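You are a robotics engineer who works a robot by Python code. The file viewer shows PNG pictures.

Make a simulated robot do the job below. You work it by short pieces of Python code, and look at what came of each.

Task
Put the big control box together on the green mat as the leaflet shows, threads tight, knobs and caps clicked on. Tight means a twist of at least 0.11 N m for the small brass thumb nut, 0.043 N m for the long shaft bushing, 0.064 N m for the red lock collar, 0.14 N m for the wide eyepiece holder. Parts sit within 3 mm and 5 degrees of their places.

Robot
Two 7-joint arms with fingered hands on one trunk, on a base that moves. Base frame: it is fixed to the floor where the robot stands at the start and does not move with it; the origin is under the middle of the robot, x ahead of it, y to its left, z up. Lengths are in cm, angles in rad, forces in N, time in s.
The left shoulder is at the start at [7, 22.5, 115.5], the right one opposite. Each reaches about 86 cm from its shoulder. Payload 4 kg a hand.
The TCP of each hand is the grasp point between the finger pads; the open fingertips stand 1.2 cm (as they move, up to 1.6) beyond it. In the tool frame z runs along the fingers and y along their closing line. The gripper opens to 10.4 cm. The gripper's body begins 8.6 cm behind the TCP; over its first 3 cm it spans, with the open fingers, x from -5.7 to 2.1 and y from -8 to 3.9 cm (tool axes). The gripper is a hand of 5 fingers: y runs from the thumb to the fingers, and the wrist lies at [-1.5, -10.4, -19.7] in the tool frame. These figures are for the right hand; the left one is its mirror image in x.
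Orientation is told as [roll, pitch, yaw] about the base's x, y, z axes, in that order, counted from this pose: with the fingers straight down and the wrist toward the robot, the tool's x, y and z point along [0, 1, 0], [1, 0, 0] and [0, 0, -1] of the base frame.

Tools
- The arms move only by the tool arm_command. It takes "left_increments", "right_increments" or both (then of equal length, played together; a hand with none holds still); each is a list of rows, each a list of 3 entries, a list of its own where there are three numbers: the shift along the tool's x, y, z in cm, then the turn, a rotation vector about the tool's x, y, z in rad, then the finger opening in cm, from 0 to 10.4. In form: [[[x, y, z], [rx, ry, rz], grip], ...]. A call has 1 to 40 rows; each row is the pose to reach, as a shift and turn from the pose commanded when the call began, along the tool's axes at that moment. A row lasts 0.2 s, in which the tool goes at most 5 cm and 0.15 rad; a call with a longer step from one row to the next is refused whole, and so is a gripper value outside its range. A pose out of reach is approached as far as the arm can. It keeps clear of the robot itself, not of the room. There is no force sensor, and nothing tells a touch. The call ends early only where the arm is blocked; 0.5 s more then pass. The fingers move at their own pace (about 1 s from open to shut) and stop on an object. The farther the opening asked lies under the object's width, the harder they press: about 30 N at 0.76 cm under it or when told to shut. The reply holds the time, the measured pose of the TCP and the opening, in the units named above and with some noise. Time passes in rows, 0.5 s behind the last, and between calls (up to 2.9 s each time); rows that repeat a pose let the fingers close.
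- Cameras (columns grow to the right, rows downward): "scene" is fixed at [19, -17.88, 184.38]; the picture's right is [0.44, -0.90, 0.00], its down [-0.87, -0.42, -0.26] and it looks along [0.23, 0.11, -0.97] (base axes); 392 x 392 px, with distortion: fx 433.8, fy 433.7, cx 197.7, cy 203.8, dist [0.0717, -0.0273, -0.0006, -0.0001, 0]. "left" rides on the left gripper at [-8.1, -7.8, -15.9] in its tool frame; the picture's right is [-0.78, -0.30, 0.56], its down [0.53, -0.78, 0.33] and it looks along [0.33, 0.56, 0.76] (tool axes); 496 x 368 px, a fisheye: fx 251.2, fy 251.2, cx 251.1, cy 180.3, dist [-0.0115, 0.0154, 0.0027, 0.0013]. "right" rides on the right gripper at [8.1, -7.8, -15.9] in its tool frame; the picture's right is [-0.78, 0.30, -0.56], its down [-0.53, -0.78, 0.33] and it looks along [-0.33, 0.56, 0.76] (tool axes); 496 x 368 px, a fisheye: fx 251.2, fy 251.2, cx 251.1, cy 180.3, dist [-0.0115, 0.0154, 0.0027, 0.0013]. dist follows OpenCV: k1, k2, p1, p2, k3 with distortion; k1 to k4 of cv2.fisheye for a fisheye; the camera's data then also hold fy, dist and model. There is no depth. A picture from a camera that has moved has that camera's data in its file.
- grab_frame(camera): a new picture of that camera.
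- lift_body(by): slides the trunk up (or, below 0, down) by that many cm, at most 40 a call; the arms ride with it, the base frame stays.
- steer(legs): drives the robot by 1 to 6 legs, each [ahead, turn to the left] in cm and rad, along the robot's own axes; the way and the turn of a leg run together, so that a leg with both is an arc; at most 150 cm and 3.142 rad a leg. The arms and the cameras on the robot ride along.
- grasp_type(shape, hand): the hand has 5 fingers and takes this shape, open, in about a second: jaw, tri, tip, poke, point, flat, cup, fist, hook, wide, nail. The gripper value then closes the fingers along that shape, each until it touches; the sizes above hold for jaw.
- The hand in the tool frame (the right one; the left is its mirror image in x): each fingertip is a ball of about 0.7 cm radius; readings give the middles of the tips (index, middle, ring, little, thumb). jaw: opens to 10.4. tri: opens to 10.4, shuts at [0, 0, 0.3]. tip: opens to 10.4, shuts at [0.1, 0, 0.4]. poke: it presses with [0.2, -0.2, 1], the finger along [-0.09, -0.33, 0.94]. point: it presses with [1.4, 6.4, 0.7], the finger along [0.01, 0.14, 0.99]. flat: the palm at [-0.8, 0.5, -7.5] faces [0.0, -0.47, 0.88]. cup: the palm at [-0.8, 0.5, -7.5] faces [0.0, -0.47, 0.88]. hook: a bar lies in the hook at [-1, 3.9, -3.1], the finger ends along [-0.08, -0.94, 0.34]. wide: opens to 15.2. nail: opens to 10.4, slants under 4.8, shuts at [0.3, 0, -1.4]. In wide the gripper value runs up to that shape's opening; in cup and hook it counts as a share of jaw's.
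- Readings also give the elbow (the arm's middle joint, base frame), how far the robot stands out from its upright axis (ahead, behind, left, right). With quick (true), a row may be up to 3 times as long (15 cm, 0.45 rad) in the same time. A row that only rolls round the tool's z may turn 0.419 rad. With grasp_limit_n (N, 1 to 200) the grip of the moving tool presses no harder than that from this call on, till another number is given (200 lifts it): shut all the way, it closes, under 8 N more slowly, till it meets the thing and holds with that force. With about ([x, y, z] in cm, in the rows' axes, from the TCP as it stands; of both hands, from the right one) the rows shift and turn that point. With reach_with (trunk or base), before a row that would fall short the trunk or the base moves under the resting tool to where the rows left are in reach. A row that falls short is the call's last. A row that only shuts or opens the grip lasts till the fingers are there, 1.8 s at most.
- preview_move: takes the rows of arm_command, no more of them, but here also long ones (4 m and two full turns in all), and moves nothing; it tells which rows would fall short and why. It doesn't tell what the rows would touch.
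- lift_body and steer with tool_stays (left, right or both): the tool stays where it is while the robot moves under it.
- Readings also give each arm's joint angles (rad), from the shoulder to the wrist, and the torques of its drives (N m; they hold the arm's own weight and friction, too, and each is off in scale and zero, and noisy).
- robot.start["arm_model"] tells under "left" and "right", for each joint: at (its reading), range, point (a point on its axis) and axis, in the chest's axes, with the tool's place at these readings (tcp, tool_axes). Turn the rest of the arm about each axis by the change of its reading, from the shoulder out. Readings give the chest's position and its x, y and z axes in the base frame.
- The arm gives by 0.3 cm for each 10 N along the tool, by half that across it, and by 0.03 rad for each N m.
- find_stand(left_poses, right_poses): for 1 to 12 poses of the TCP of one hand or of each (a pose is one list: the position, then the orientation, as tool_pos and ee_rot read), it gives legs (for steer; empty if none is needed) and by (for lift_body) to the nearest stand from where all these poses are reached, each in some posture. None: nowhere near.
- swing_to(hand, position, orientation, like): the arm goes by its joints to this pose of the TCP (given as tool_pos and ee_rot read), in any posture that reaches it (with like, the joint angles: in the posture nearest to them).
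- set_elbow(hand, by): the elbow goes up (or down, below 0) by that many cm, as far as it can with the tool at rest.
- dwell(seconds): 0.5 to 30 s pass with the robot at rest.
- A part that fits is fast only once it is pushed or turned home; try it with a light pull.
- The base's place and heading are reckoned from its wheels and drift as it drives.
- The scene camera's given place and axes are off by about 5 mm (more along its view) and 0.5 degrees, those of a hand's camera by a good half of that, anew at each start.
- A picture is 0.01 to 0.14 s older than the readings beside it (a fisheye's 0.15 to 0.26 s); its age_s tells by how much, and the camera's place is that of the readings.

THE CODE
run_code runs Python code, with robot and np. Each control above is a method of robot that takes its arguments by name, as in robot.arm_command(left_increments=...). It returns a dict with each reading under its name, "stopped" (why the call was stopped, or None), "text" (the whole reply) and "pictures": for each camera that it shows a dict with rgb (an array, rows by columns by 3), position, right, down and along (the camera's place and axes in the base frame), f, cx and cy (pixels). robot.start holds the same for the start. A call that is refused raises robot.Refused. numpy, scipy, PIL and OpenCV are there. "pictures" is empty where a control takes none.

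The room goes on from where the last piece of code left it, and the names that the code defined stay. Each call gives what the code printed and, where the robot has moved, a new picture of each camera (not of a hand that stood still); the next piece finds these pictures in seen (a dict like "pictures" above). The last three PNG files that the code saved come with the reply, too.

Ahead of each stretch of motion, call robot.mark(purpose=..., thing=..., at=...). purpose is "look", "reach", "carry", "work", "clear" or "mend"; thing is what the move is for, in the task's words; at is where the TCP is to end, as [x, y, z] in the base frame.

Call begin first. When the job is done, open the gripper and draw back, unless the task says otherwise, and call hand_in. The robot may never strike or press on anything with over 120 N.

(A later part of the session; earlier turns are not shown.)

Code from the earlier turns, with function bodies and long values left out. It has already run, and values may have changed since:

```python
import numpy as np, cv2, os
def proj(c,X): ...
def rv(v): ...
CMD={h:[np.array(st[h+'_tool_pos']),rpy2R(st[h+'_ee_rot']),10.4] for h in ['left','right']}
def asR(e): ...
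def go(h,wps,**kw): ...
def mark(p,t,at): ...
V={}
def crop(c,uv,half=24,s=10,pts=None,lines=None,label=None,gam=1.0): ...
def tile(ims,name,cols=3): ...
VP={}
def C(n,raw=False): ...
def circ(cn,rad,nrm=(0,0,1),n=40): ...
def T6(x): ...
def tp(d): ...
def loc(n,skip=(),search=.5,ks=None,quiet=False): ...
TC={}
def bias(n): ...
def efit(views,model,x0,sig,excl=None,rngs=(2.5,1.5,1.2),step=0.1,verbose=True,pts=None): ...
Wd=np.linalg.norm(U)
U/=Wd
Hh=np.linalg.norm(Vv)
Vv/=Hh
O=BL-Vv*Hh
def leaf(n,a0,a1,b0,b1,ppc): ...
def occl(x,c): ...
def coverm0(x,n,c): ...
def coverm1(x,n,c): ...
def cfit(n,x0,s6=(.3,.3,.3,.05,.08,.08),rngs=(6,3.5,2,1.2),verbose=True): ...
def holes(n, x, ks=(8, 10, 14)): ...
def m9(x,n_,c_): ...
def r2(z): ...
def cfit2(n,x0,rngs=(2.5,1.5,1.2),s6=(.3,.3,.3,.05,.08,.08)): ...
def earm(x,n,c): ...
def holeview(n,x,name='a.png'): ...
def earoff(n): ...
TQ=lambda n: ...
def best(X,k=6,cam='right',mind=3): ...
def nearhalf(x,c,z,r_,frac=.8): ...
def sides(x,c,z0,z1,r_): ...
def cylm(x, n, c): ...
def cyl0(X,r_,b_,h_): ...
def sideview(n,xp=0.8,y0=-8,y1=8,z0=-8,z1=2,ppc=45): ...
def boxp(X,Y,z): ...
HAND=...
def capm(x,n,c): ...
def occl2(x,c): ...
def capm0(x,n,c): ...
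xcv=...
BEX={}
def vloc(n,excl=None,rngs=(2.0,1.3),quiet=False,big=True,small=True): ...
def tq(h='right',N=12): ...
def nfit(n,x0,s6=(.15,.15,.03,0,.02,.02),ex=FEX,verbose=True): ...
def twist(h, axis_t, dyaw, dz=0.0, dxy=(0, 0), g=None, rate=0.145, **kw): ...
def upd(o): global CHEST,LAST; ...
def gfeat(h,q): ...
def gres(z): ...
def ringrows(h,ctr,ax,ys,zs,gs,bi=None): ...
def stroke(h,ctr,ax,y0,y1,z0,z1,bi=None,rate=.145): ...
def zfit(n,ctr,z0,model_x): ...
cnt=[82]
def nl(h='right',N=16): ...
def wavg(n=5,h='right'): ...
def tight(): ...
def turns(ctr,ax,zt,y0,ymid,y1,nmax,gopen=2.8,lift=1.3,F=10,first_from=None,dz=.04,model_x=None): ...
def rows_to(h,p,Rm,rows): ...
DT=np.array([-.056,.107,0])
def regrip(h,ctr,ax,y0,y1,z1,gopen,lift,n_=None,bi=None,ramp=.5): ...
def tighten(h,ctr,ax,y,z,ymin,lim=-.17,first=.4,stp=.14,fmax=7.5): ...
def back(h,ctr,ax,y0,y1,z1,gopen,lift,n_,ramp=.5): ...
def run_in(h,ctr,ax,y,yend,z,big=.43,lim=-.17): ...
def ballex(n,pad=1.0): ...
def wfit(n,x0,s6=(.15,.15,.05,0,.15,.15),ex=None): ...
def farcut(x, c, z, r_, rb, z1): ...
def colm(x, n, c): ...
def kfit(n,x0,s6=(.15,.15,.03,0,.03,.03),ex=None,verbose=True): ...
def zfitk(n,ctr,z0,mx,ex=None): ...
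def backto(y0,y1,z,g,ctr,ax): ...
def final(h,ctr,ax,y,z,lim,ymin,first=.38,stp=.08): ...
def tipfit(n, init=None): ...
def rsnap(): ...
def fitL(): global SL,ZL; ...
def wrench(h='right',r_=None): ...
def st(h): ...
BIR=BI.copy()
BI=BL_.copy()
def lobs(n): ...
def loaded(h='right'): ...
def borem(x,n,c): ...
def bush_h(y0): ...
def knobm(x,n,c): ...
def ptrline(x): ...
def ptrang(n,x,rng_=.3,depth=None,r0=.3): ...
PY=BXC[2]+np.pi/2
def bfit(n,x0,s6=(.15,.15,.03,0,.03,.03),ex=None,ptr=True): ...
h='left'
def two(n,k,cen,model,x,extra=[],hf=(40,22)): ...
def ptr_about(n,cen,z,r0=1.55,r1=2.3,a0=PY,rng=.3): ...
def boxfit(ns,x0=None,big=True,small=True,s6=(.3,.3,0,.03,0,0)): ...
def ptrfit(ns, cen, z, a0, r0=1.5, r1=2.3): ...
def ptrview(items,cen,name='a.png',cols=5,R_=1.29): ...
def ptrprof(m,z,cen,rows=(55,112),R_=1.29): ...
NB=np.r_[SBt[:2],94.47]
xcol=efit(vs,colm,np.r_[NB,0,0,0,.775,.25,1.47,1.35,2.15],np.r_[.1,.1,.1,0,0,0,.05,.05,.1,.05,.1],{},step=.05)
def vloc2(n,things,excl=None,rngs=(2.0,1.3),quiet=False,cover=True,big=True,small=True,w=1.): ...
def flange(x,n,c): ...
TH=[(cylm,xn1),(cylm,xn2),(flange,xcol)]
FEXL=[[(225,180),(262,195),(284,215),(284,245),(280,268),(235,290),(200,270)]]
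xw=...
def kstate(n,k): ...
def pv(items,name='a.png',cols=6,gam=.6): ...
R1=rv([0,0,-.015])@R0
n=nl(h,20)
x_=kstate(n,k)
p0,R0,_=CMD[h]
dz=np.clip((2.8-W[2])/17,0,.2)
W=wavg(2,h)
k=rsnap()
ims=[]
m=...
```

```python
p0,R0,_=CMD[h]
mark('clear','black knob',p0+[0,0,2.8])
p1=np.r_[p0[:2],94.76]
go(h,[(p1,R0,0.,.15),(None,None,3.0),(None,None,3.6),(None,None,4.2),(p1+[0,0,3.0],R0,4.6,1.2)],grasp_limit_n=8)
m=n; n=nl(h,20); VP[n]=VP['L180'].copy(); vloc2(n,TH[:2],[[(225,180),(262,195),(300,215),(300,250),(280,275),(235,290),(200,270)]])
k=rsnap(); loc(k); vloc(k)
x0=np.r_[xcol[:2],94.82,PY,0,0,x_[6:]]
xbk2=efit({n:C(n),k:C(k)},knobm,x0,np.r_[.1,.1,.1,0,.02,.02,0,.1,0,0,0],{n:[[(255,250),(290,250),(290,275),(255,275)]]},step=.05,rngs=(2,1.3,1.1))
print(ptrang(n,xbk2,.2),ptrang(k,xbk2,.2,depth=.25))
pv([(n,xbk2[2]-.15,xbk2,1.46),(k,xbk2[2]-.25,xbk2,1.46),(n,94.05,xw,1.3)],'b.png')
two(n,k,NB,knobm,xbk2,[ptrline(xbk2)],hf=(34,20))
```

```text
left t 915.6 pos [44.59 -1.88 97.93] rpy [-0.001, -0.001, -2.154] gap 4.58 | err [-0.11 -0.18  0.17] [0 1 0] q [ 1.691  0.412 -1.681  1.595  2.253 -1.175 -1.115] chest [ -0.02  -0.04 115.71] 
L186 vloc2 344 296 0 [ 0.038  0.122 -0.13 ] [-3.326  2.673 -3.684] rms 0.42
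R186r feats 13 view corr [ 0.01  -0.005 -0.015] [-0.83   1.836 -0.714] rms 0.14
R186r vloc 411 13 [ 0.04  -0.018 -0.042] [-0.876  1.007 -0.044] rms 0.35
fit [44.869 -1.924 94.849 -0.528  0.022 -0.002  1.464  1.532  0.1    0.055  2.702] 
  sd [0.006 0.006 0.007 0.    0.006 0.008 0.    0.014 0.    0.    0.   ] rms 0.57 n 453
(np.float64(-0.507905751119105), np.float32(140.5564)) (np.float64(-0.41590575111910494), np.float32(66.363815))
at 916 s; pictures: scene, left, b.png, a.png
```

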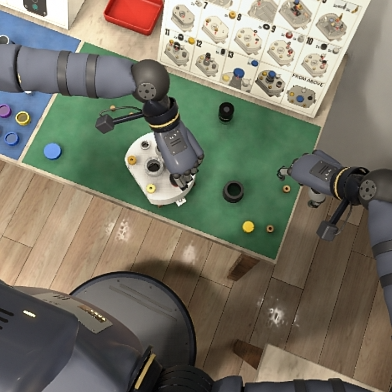

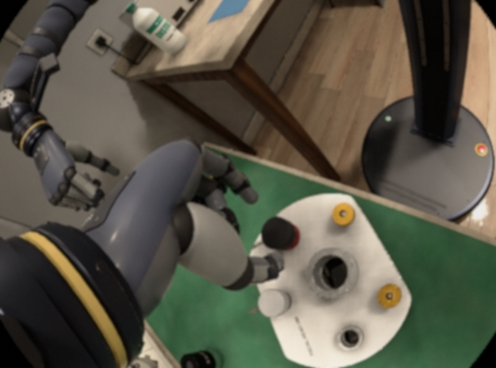

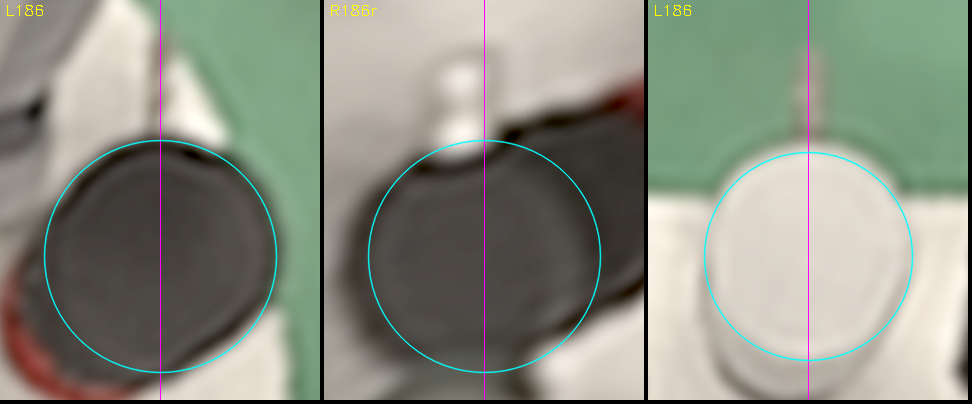

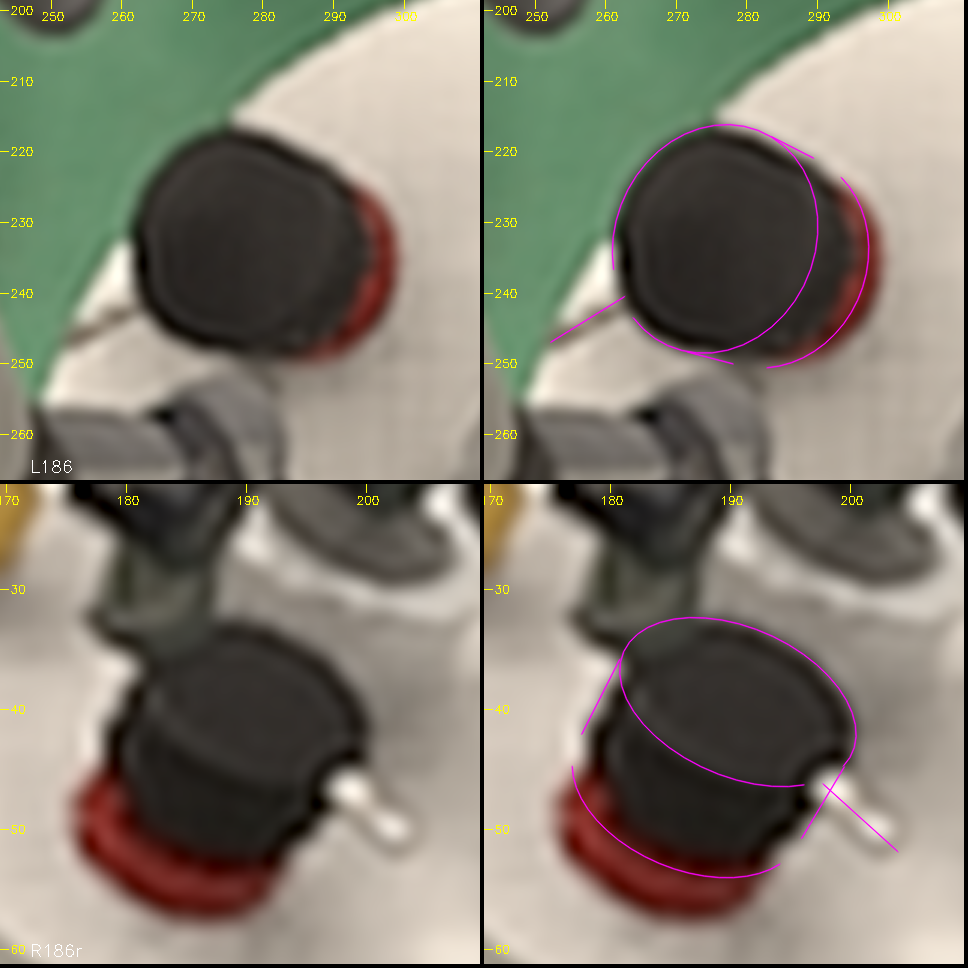

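```python
BEX['collar']=(np.array([44.87,-1.92,93.4]),1.5,92.1,94.9); BEX['bptr']=(np.r_[xbk2[:2]+2.1*np.array([np.cos(PY),np.sin(PY)]),94.7],.6,94.5,94.85)
Lc=O+U*Wd*.4+Vv*Hh*.85
cand=[]
for m in V:
    if V[m]['cam']=='scene': continue
    c=C(m,True); d=Lc-c['position']; uv=proj(c,Lc)
    if d@c['along']>0 and 20<uv[0]<476 and 15<uv[1]<350: cand.append((np.linalg.norm(d),m))
cand.sort(); print(cand[:14])
ims=[leaf(m,0,1,.66,1,42) for _,m in cand[:4]]
tile(ims,'a.png',1)
```

```text
[(np.float64(19.358950747596424), 'R12'), (np.float64(19.36355184843714), 'R13'), (np.float64(22.003454052288948), 'R3'), (np.float64(22.023991823150286), 'R4'), (np.float64(25.11602328502508), 'L159'), (np.float64(26.123886184526317), 'R2c'), (np.float64(26.128865553856393), 'R2'), (np.float64(26.17584999449887), 'R2b'), (np.float64(26.47351778562964), 'L158'), (np.float64(26.829918376286244), 'R36'), (np.float64(26.848862740916847), 'R35'), (np.float64(28.75448919108088), 'R25'), (np.float64(28.80633176658381), 'R24'), (np.float64(29.882658143022045), 'L160')]
at 916 s; pictures: a.png
```

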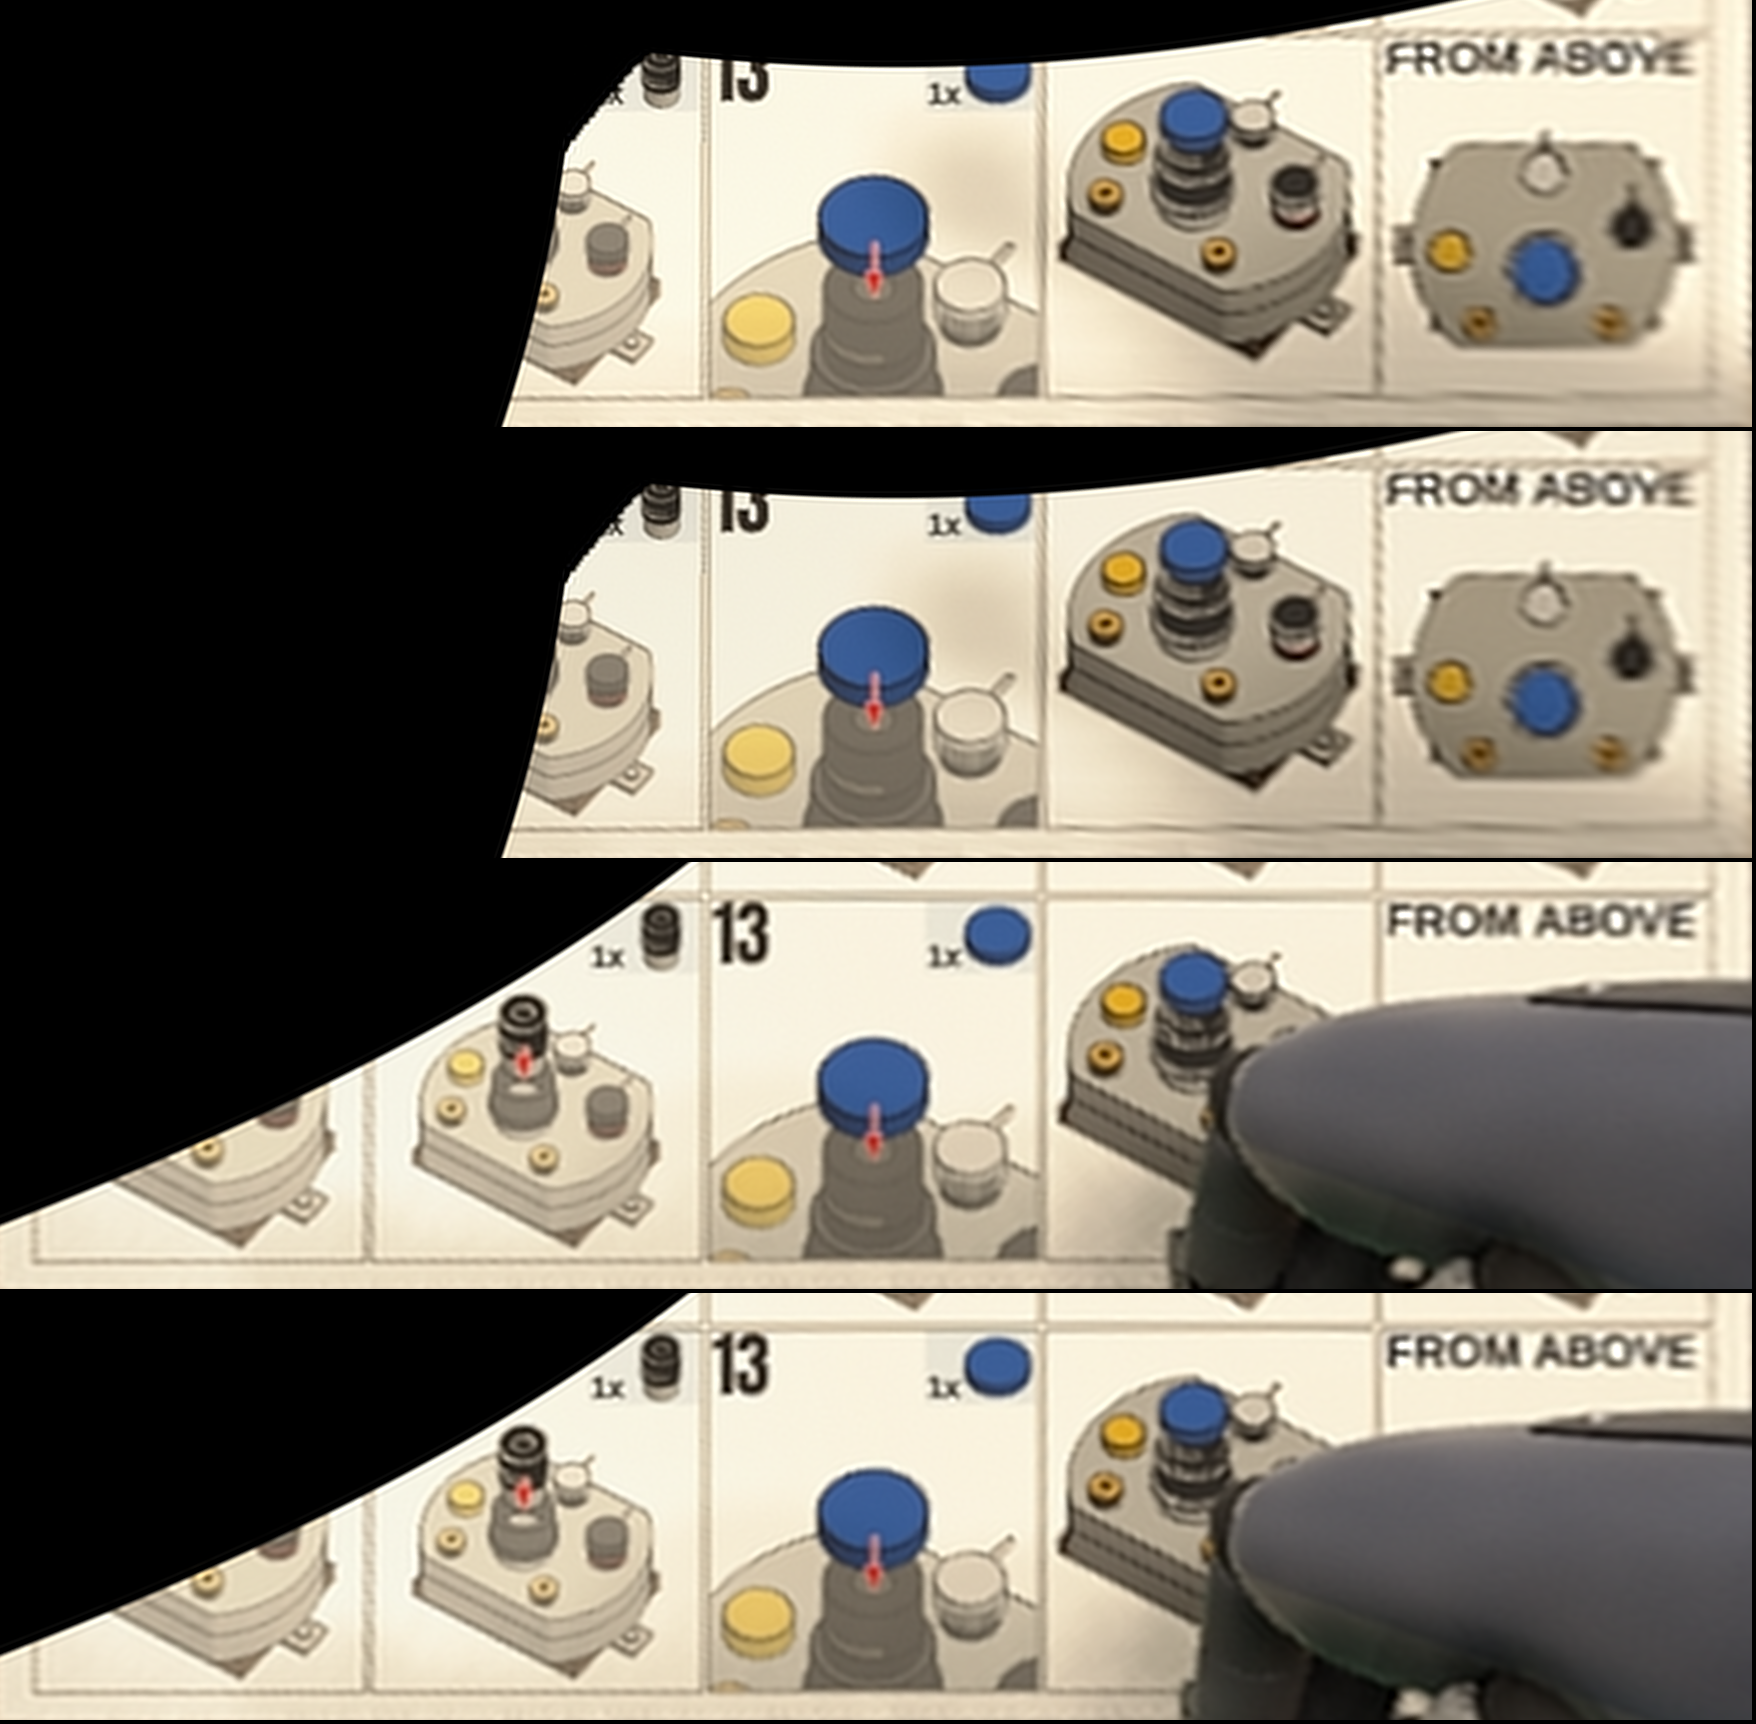

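```python
ims=[]
for X_,r_ in (((50,-14,88),4.2),((43.86,-20.81,86.8),2.6),((66.47,-4.36,88.8),4.2),((39.96,28.8,86.8),3.2)):
    bs=best(X_,4,'right',6)+best(X_,2,'left',5); print(X_,bs)
    for m in (bs+[bs[0]]*6)[:6]:
        c=C(m); d=np.linalg.norm(np.array(X_)-c['position']); hf=r_*251/d*1.15
        ims.append(crop(c,proj(c,np.array(X_,float)),hf,150/hf,label=m,gam=.55))
tile(ims,'b.png',6)
```

```text
(50, -14, 88) ['R112', 'R119', 'R72', 'R123', 'L154', 'L157']
(43.86, -20.81, 86.8) ['R119', 'R72', 'R47', 'R137', 'L157', 'L151']
(66.47, -4.36, 88.8) ['R12', 'R25', 'R36', 'R2', 'L159', 'L160']
(39.96, 28.8, 86.8) ['R62', 'R93', 'R63', 'R91', 'L153', 'L5']
at 916 s; pictures: b.png
```

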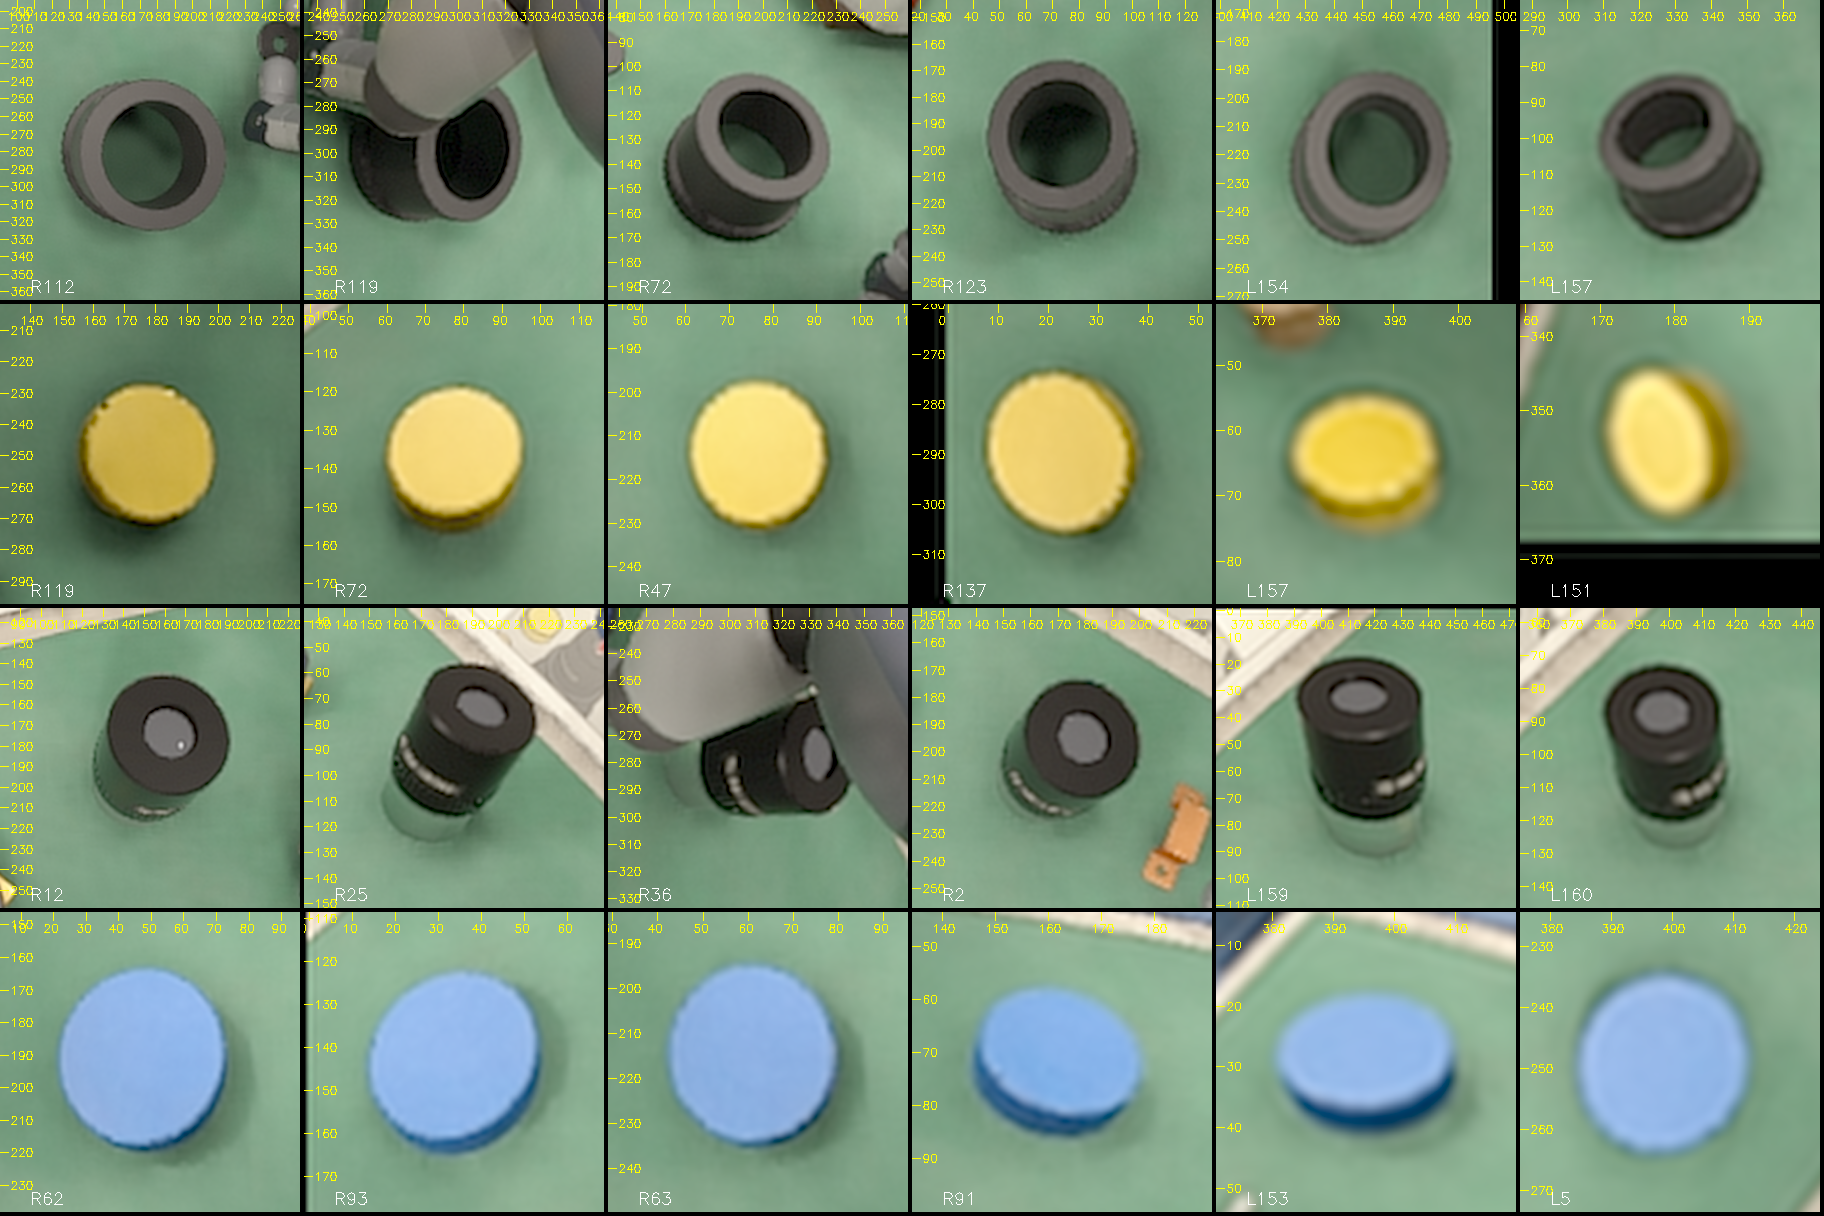

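```python
def holdm(x,n,c):
    # origin: middle of the top face; 6 tube r, 7 bore r, 8 tube length, 9 skirt r, 10 whole height
    T=T6(x)
    return [T(circ((0,0,0),x[6])),T(circ((0,0,0),x[7])),nearhalf(x,c,-x[10],x[9],.9)]+sides(x,c,-.2,-x[8]+.3,x[6])+sides(x,c,-x[8]-.1,-x[10]+.1,x[9])
def exh(m): return (HAND if V[m]['cam']=='right' else [[(502-u,v) for u,v in HAND[0]]])
vs={m:C(m) for m in['R112','R72','R123','R141','R186r','L157','R100','R128']}
print(tp({'R112':(169,282),'R72':(198,132),'R123':(73.5,194)}))
Xh=tp({'R112':(169,282),'R72':(198,132),'R123':(73.5,194)})[0]
xh=efit(vs,holdm,np.r_[Xh,0,0,0,2.2,1.6,2.2,2.45,Xh[2]-86.17],np.r_[.2,.2,.2,0,0,0,.2,.2,.01,.2,.1],{m:exh(m) for m in vs},rngs=(4,2.5,1.5,1.2))
ims=[]
for m,c in vs.items():
    d=np.linalg.norm(xh[:3]-c['position']); hf=4*251/d*1.15
    ims.append(crop(c,proj(c,xh[:3]-[0,0,1.5]),hf,220/hf,label=m,gam=.45,lines=holdm(xh,m,c)))
tile(ims,'a.png',4)
cand=[]
Lc=O+U*Wd*.1+Vv*Hh*.85
for m in V:
    if V[m]['cam']=='scene': continue
    c=C(m,True); d=Lc-c['position']; uv=proj(c,Lc)
    if d@c['along']>0 and 30<uv[0]<466 and 30<uv[1]<340 and cv2.pointPolygonTest(np.array(exh(m)[0],np.float32),(float(uv[0]),float(uv[1])),True)<-25: cand.append((np.linalg.norm(d),m))
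cand.sort(); print(cand[:8])
tile([leaf(m,0,.42,.66,1,48) for _,m in cand[:4]],'b.png',2)
```

```text
(array([ 49.691, -14.131,  88.273]), np.float64(3.4))
fit [ 49.834 -14.129  88.538   0.      0.      0.      2.007   1.949   2.2     2.473   2.278] 
  sd [0.003 0.003 0.005 0.    0.    0.    0.003 0.004 0.01  0.004 0.014] rms 0.72 n 1882
[(np.float64(23.71574322255961), 'L140'), (np.float64(26.609098622957195), 'L143'), (np.float64(27.30420097657295), 'R36'), (np.float64(27.31708462718036), 'R35'), (np.float64(29.82632619168356), 'R2'), (np.float64(29.827883121135425), 'R2c'), (np.float64(29.869602347077933), 'R2b'), (np.float64(35.99918771671463), 'R23')]
at 916 s; pictures: a.png, b.png
```

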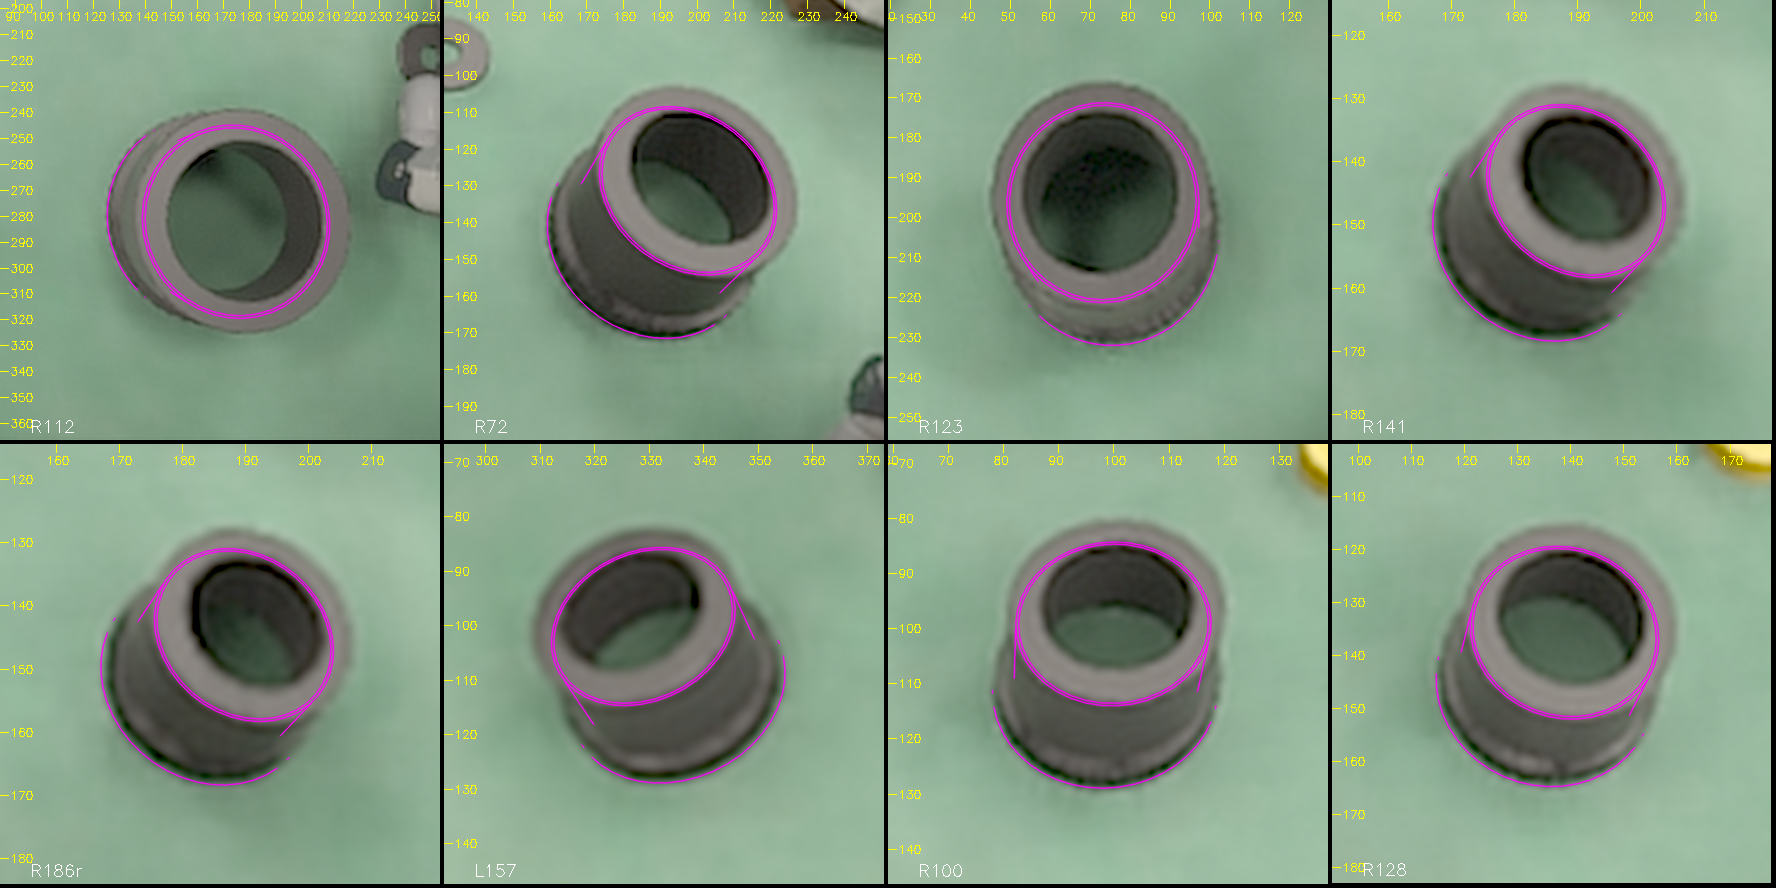

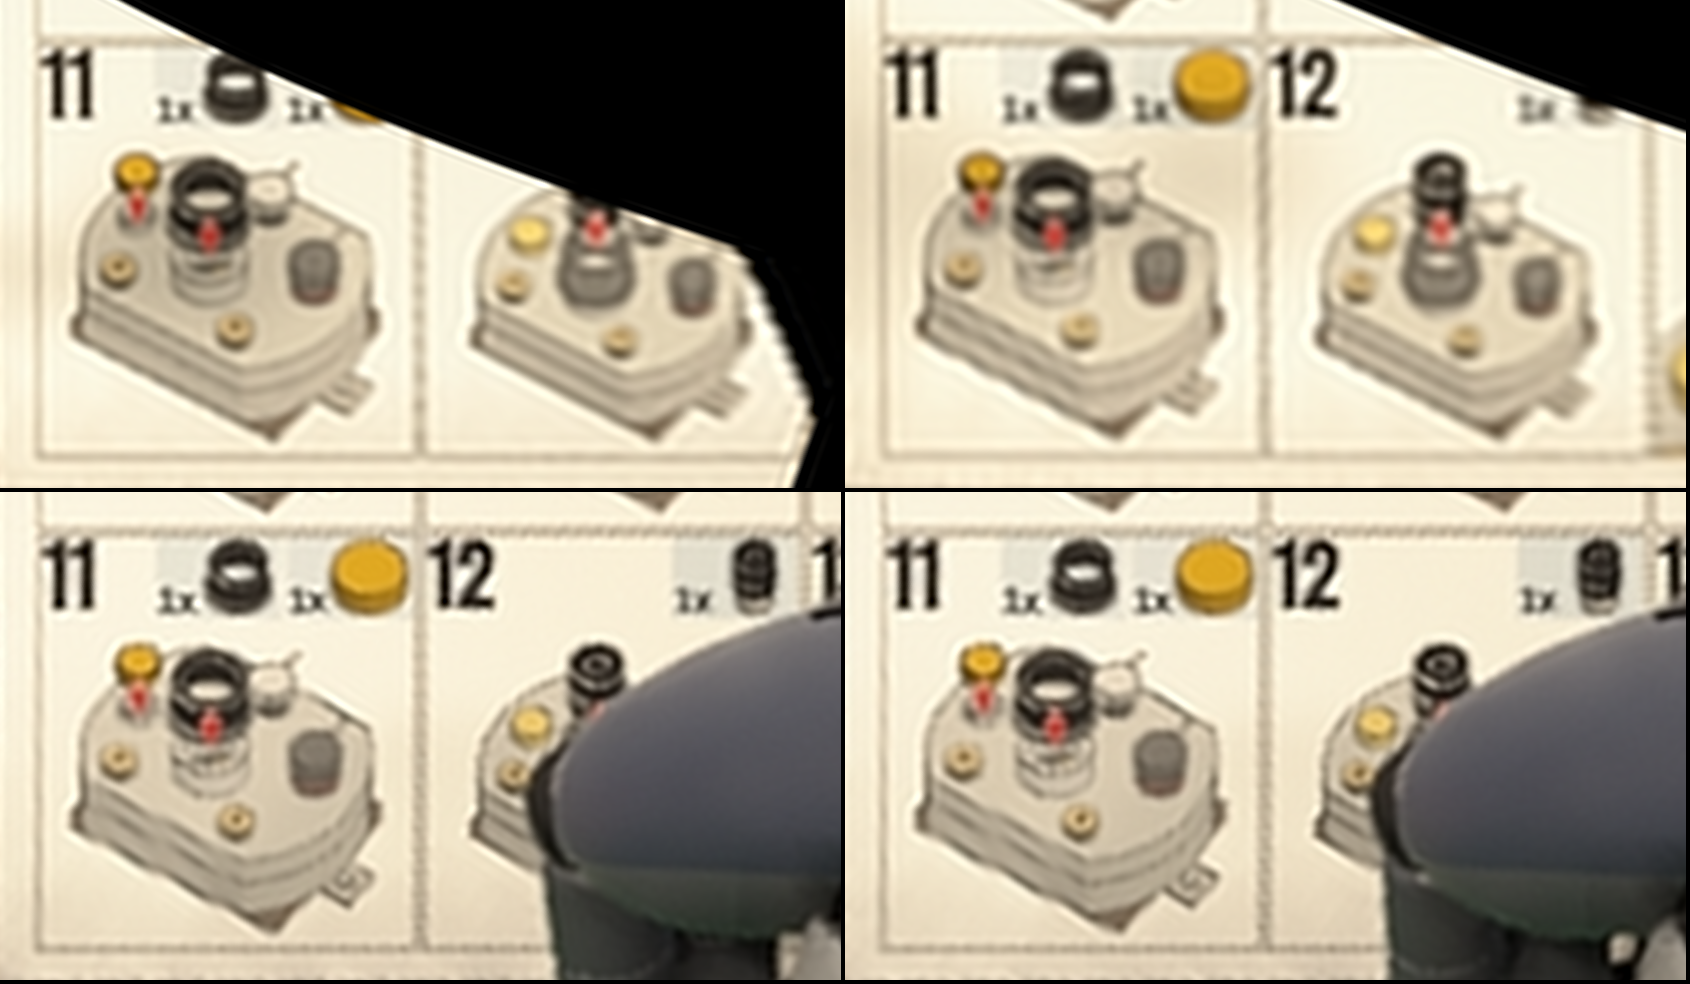

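```python
Xh,e_=tp({'R112':(176.5,282),'R72':(200.5,128),'R123':(72.5,193.5),'R141':(191.5,142.5),'L157':(326.5,98)}); print(Xh,e_)
xh=efit(vs,holdm,np.r_[Xh,0,0,0,2.2,1.55,2.0,2.45,Xh[2]-86.17],np.r_[.1,.1,.1,0,0,0,.1,.1,.01,.1,.1],{m:exh(m) for m in vs},rngs=(2,1.5,1.2))
ims=[]
for m,c in vs.items():
    d=np.linalg.norm(xh[:3]-c['position']); hf=4*251/d*1.15
    ims.append(crop(c,proj(c,xh[:3]-[0,0,1.5]),hf,220/hf,label=m,gam=.45,lines=holdm(xh,m,c)+[(nearhalf(xh,c,-xh[8],xh[9],1.2),1)]))
tile(ims,'a.png',4)
vy={m:C(m) for m in['R119','R72','R47','R137','L157','R186r']}
xy=efit(vy,cylm,cyl0([43.86,-20.81,87.0],1.35,0,.82),np.r_[.2,.2,.2,0,0,0,.1,0,.1],{m:exh(m) for m in vy})
vb={m:C(m) for m in['R62','R93','R63','R91','L153','R85']}
xbc=efit(vb,cylm,cyl0([39.96,28.8,87.0],1.9,0,.82),np.r_[.2,.2,.2,0,0,0,.1,0,.1],{m:exh(m) for m in vb},rngs=(3,2,1.3))
def eyem(x,n,c):
    # origin: middle of the top; 6 body r, 7 glass r, 8 body length, 9 barrel r, 10 whole height
    T=T6(x)
    return [T(circ((0,0,0),x[6])),T(circ((0,0,0),x[7])),nearhalf(x,c,-x[8],x[11],.9),nearhalf(x,c,-x[10],x[9],.8)]+sides(x,c,-.2,-1.6,x[6])+sides(x,c,-x[8]-.8,-x[10]+.1,x[9])
ve={m:C(m) for m in['R12','R25','R2','L159','L160','L164']}
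xe=efit(ve,eyem,np.r_[66.47,-4.36,91.24,0,0,0,1.65,.72,3.2,1.5,5.07,1.75],np.r_[.2,.2,.2,0,0,0,.1,.1,.3,.1,.1,.1],{m:exh(m) for m in ve},rngs=(3,2,1.3))
ims=[]
for vv,mod_,x,r_ in((vy,cylm,xy,2.3),(vb,cylm,xbc,2.8),(ve,eyem,xe,4)):
    for m,c in vv.items():
        d=np.linalg.norm(x[:3]-c['position']); hf=r_*251/d*1.15
        ims.append(crop(c,proj(c,x[:3]-[0,0,(x[2]-86.2)/2]),hf,150/hf,label=m,gam=.55,lines=mod_(x,m,c)))
tile(ims,'b.png',6)
```

```text
[ 49.835 -14.103  88.945] 2.1
fit [ 49.835 -14.137  89.063   0.      0.      0.      2.235   1.594   2.      2.467   2.821] 
  sd [0.002 0.002 0.003 0.    0.    0.    0.002 0.002 0.01  0.004 0.013] rms 0.62 n 2560
fit [ 43.842 -20.802  86.984   0.      0.      0.      1.29    0.      0.903] 
  sd [0.003 0.003 0.008 0.    0.    0.    0.002 0.    0.017] rms 0.62 n 627
fit [39.812 28.916 87.073  0.     0.     0.     1.983  0.     0.874] 
  sd [0.004 0.006 0.009 0.    0.    0.    0.003 0.    0.013] rms 0.71 n 900
fit [66.38  -4.297 91.262  0.     0.     0.     1.769  0.701  3.142  1.585  5.1    1.777] 
  sd [0.003 0.002 0.005 0.    0.    0.    0.002 0.003 0.013 0.006 0.014 0.006] rms 0.61 n 1553
at 916 s; pictures: a.png, b.png
```

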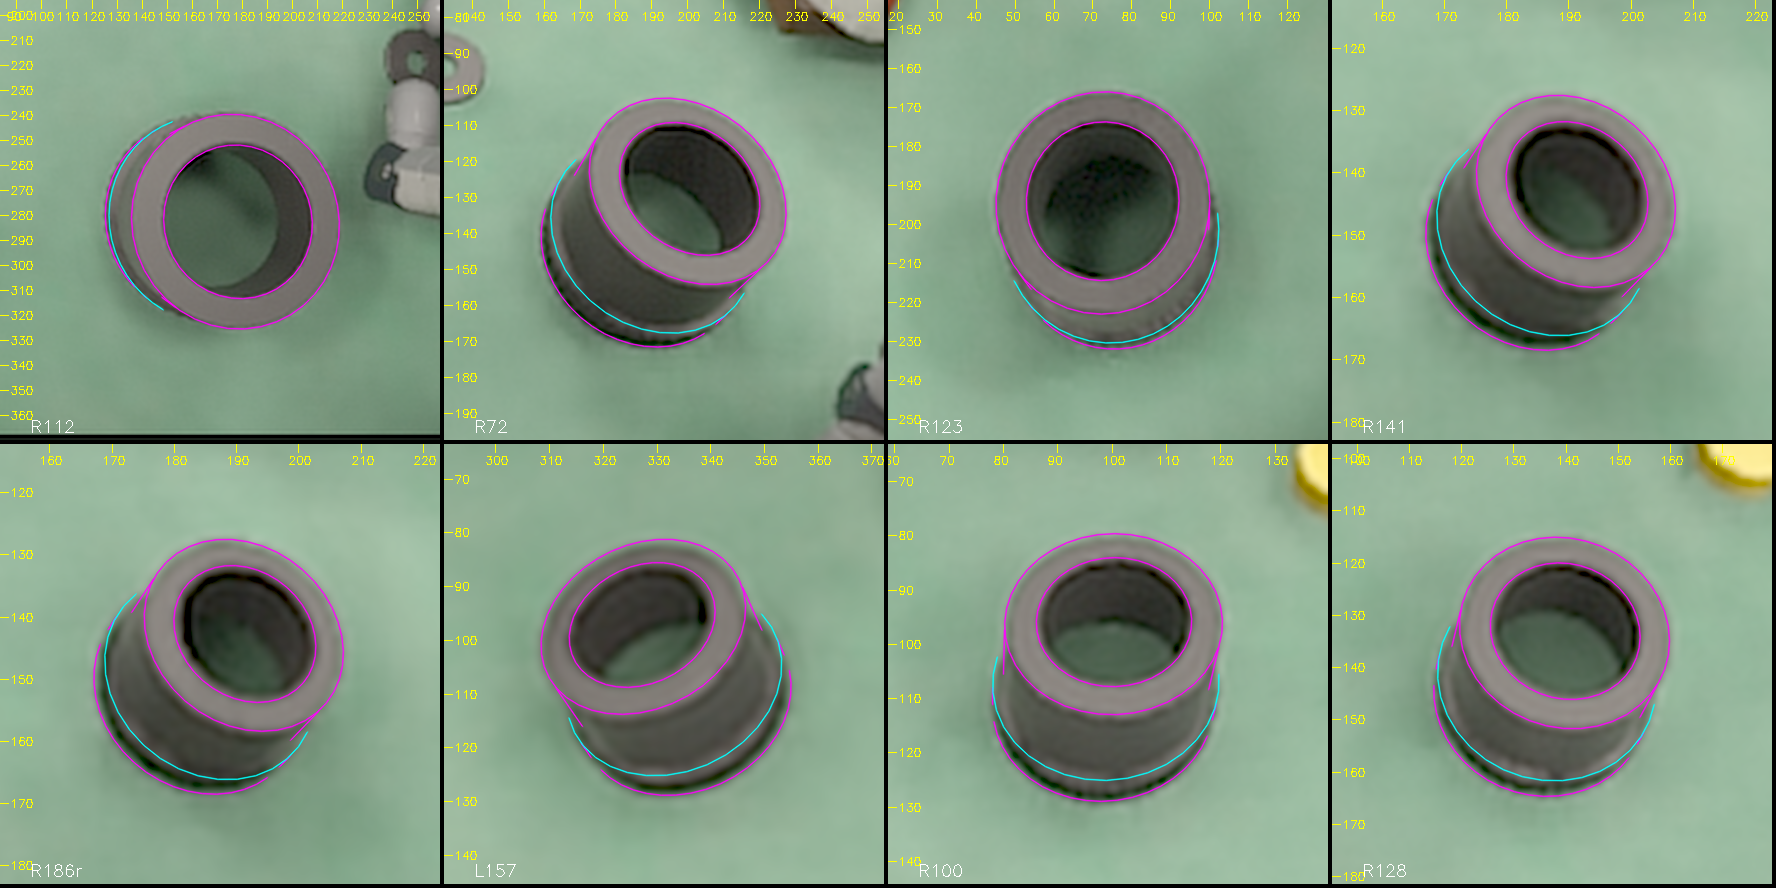

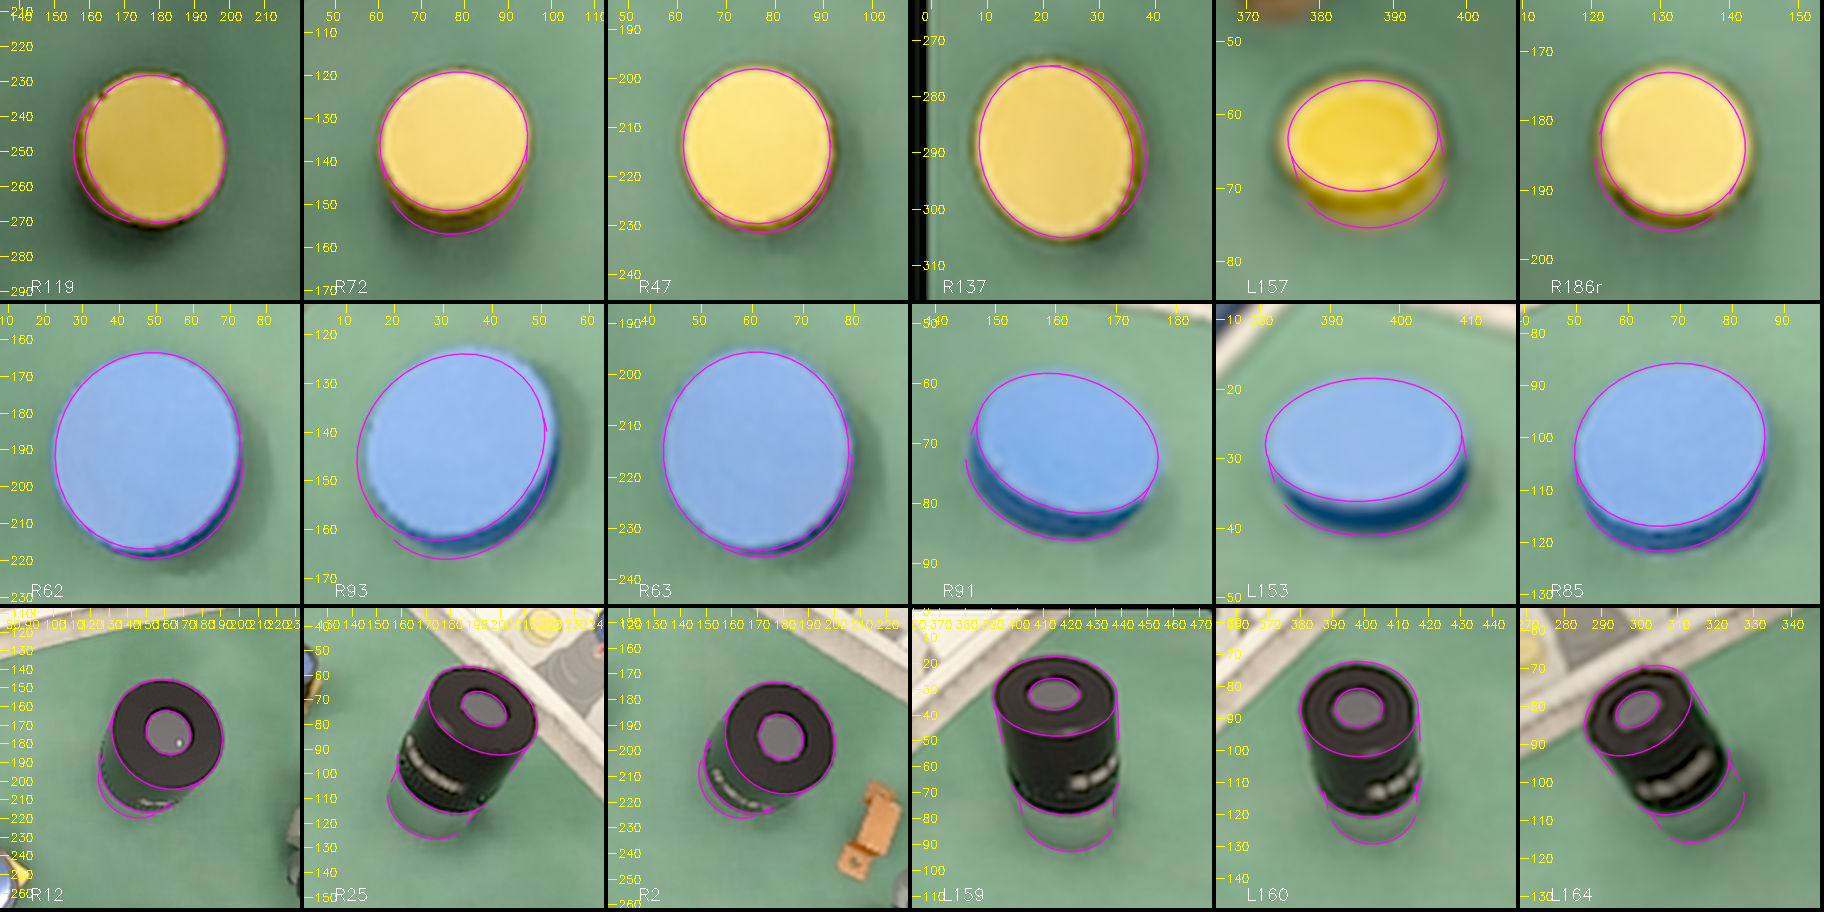

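```python
print(BIR,DT,BI)
def camat(h,pos,yaw):
    M=np.eye(4); M[:3,:3]=asR([0,0,yaw]); M[:3,3]=pos; M=M@TC[h]; c=dict(C('L186' if h=='left' else 'R186r',True)); c['position']=M[:3,3]; c['right'],c['down'],c['along']=M[:3,:3].T; return c
BB=T6(xcv)([xcv[19],xcv[20],xcv[21]]); SB=T6(xcv)([xcv[24],xcv[25],xcv[26]]); print(BB,SB)
for z in (91,94):
  for yaw in (0.1,-.3,-.6,-.9,-1.2):
    c=camat('left',[39.8,28.9,z],yaw); print(z,yaw,c['position'],proj(c,BB),proj(c,BB+[0,0,7]),proj(c,SB),np.linalg.norm(BB-c['position']).round(1))
```

```text
[-0.135  0.06  -0.04 ] [-0.056  0.107  0.   ] [-0.117  0.217 -0.24 ]
[45.373  3.959 94.125] [49.309  8.36  92.923]
91 0.1 [ 32.832  20.274 107.177] [483.817   2.939] [485.936 -89.374] [414.985  12.01 ] 24.4
91 -0.3 [ 30.023  23.668 107.177] [379.185 -19.936] [354.862 -86.06 ] [329.448   6.787] 28.2
91 -0.6 [ 28.914  26.791 107.177] [312.825 -12.419] [281.425 -64.238] [274.733  20.801] 31.0
91 -0.9 [ 28.777  30.102 107.177] [256.385   8.206] [221.823 -33.21 ] [228.027  45.   ] 33.6
91 -1.2 [ 29.624  33.306 107.177] [208.86   37.957] [172.613   4.231] [188.92   76.618] 35.8
94 0.1 [ 32.832  20.274 110.177] [481.008  32.161] [486.071 -45.015] [418.583  37.507] 26.1
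94 -0.3 [ 30.023  23.668 110.177] [386.239   3.993] [366.806 -55.939] [339.297  27.571] 29.7
94 -0.6 [ 28.914  26.791 110.177] [323.424   7.364] [296.088 -41.129] [287.024  38.18 ] 32.4
94 -0.9 [ 28.777  30.102 110.177] [268.934  24.488] [237.543 -14.949] [241.807  59.456] 34.9
94 -1.2 [ 29.624  33.306 110.177] [222.592  51.387] [188.84   19.032] [203.735  88.603] 37.0
at 916 s; pictures: none, as the robot has not moved
```

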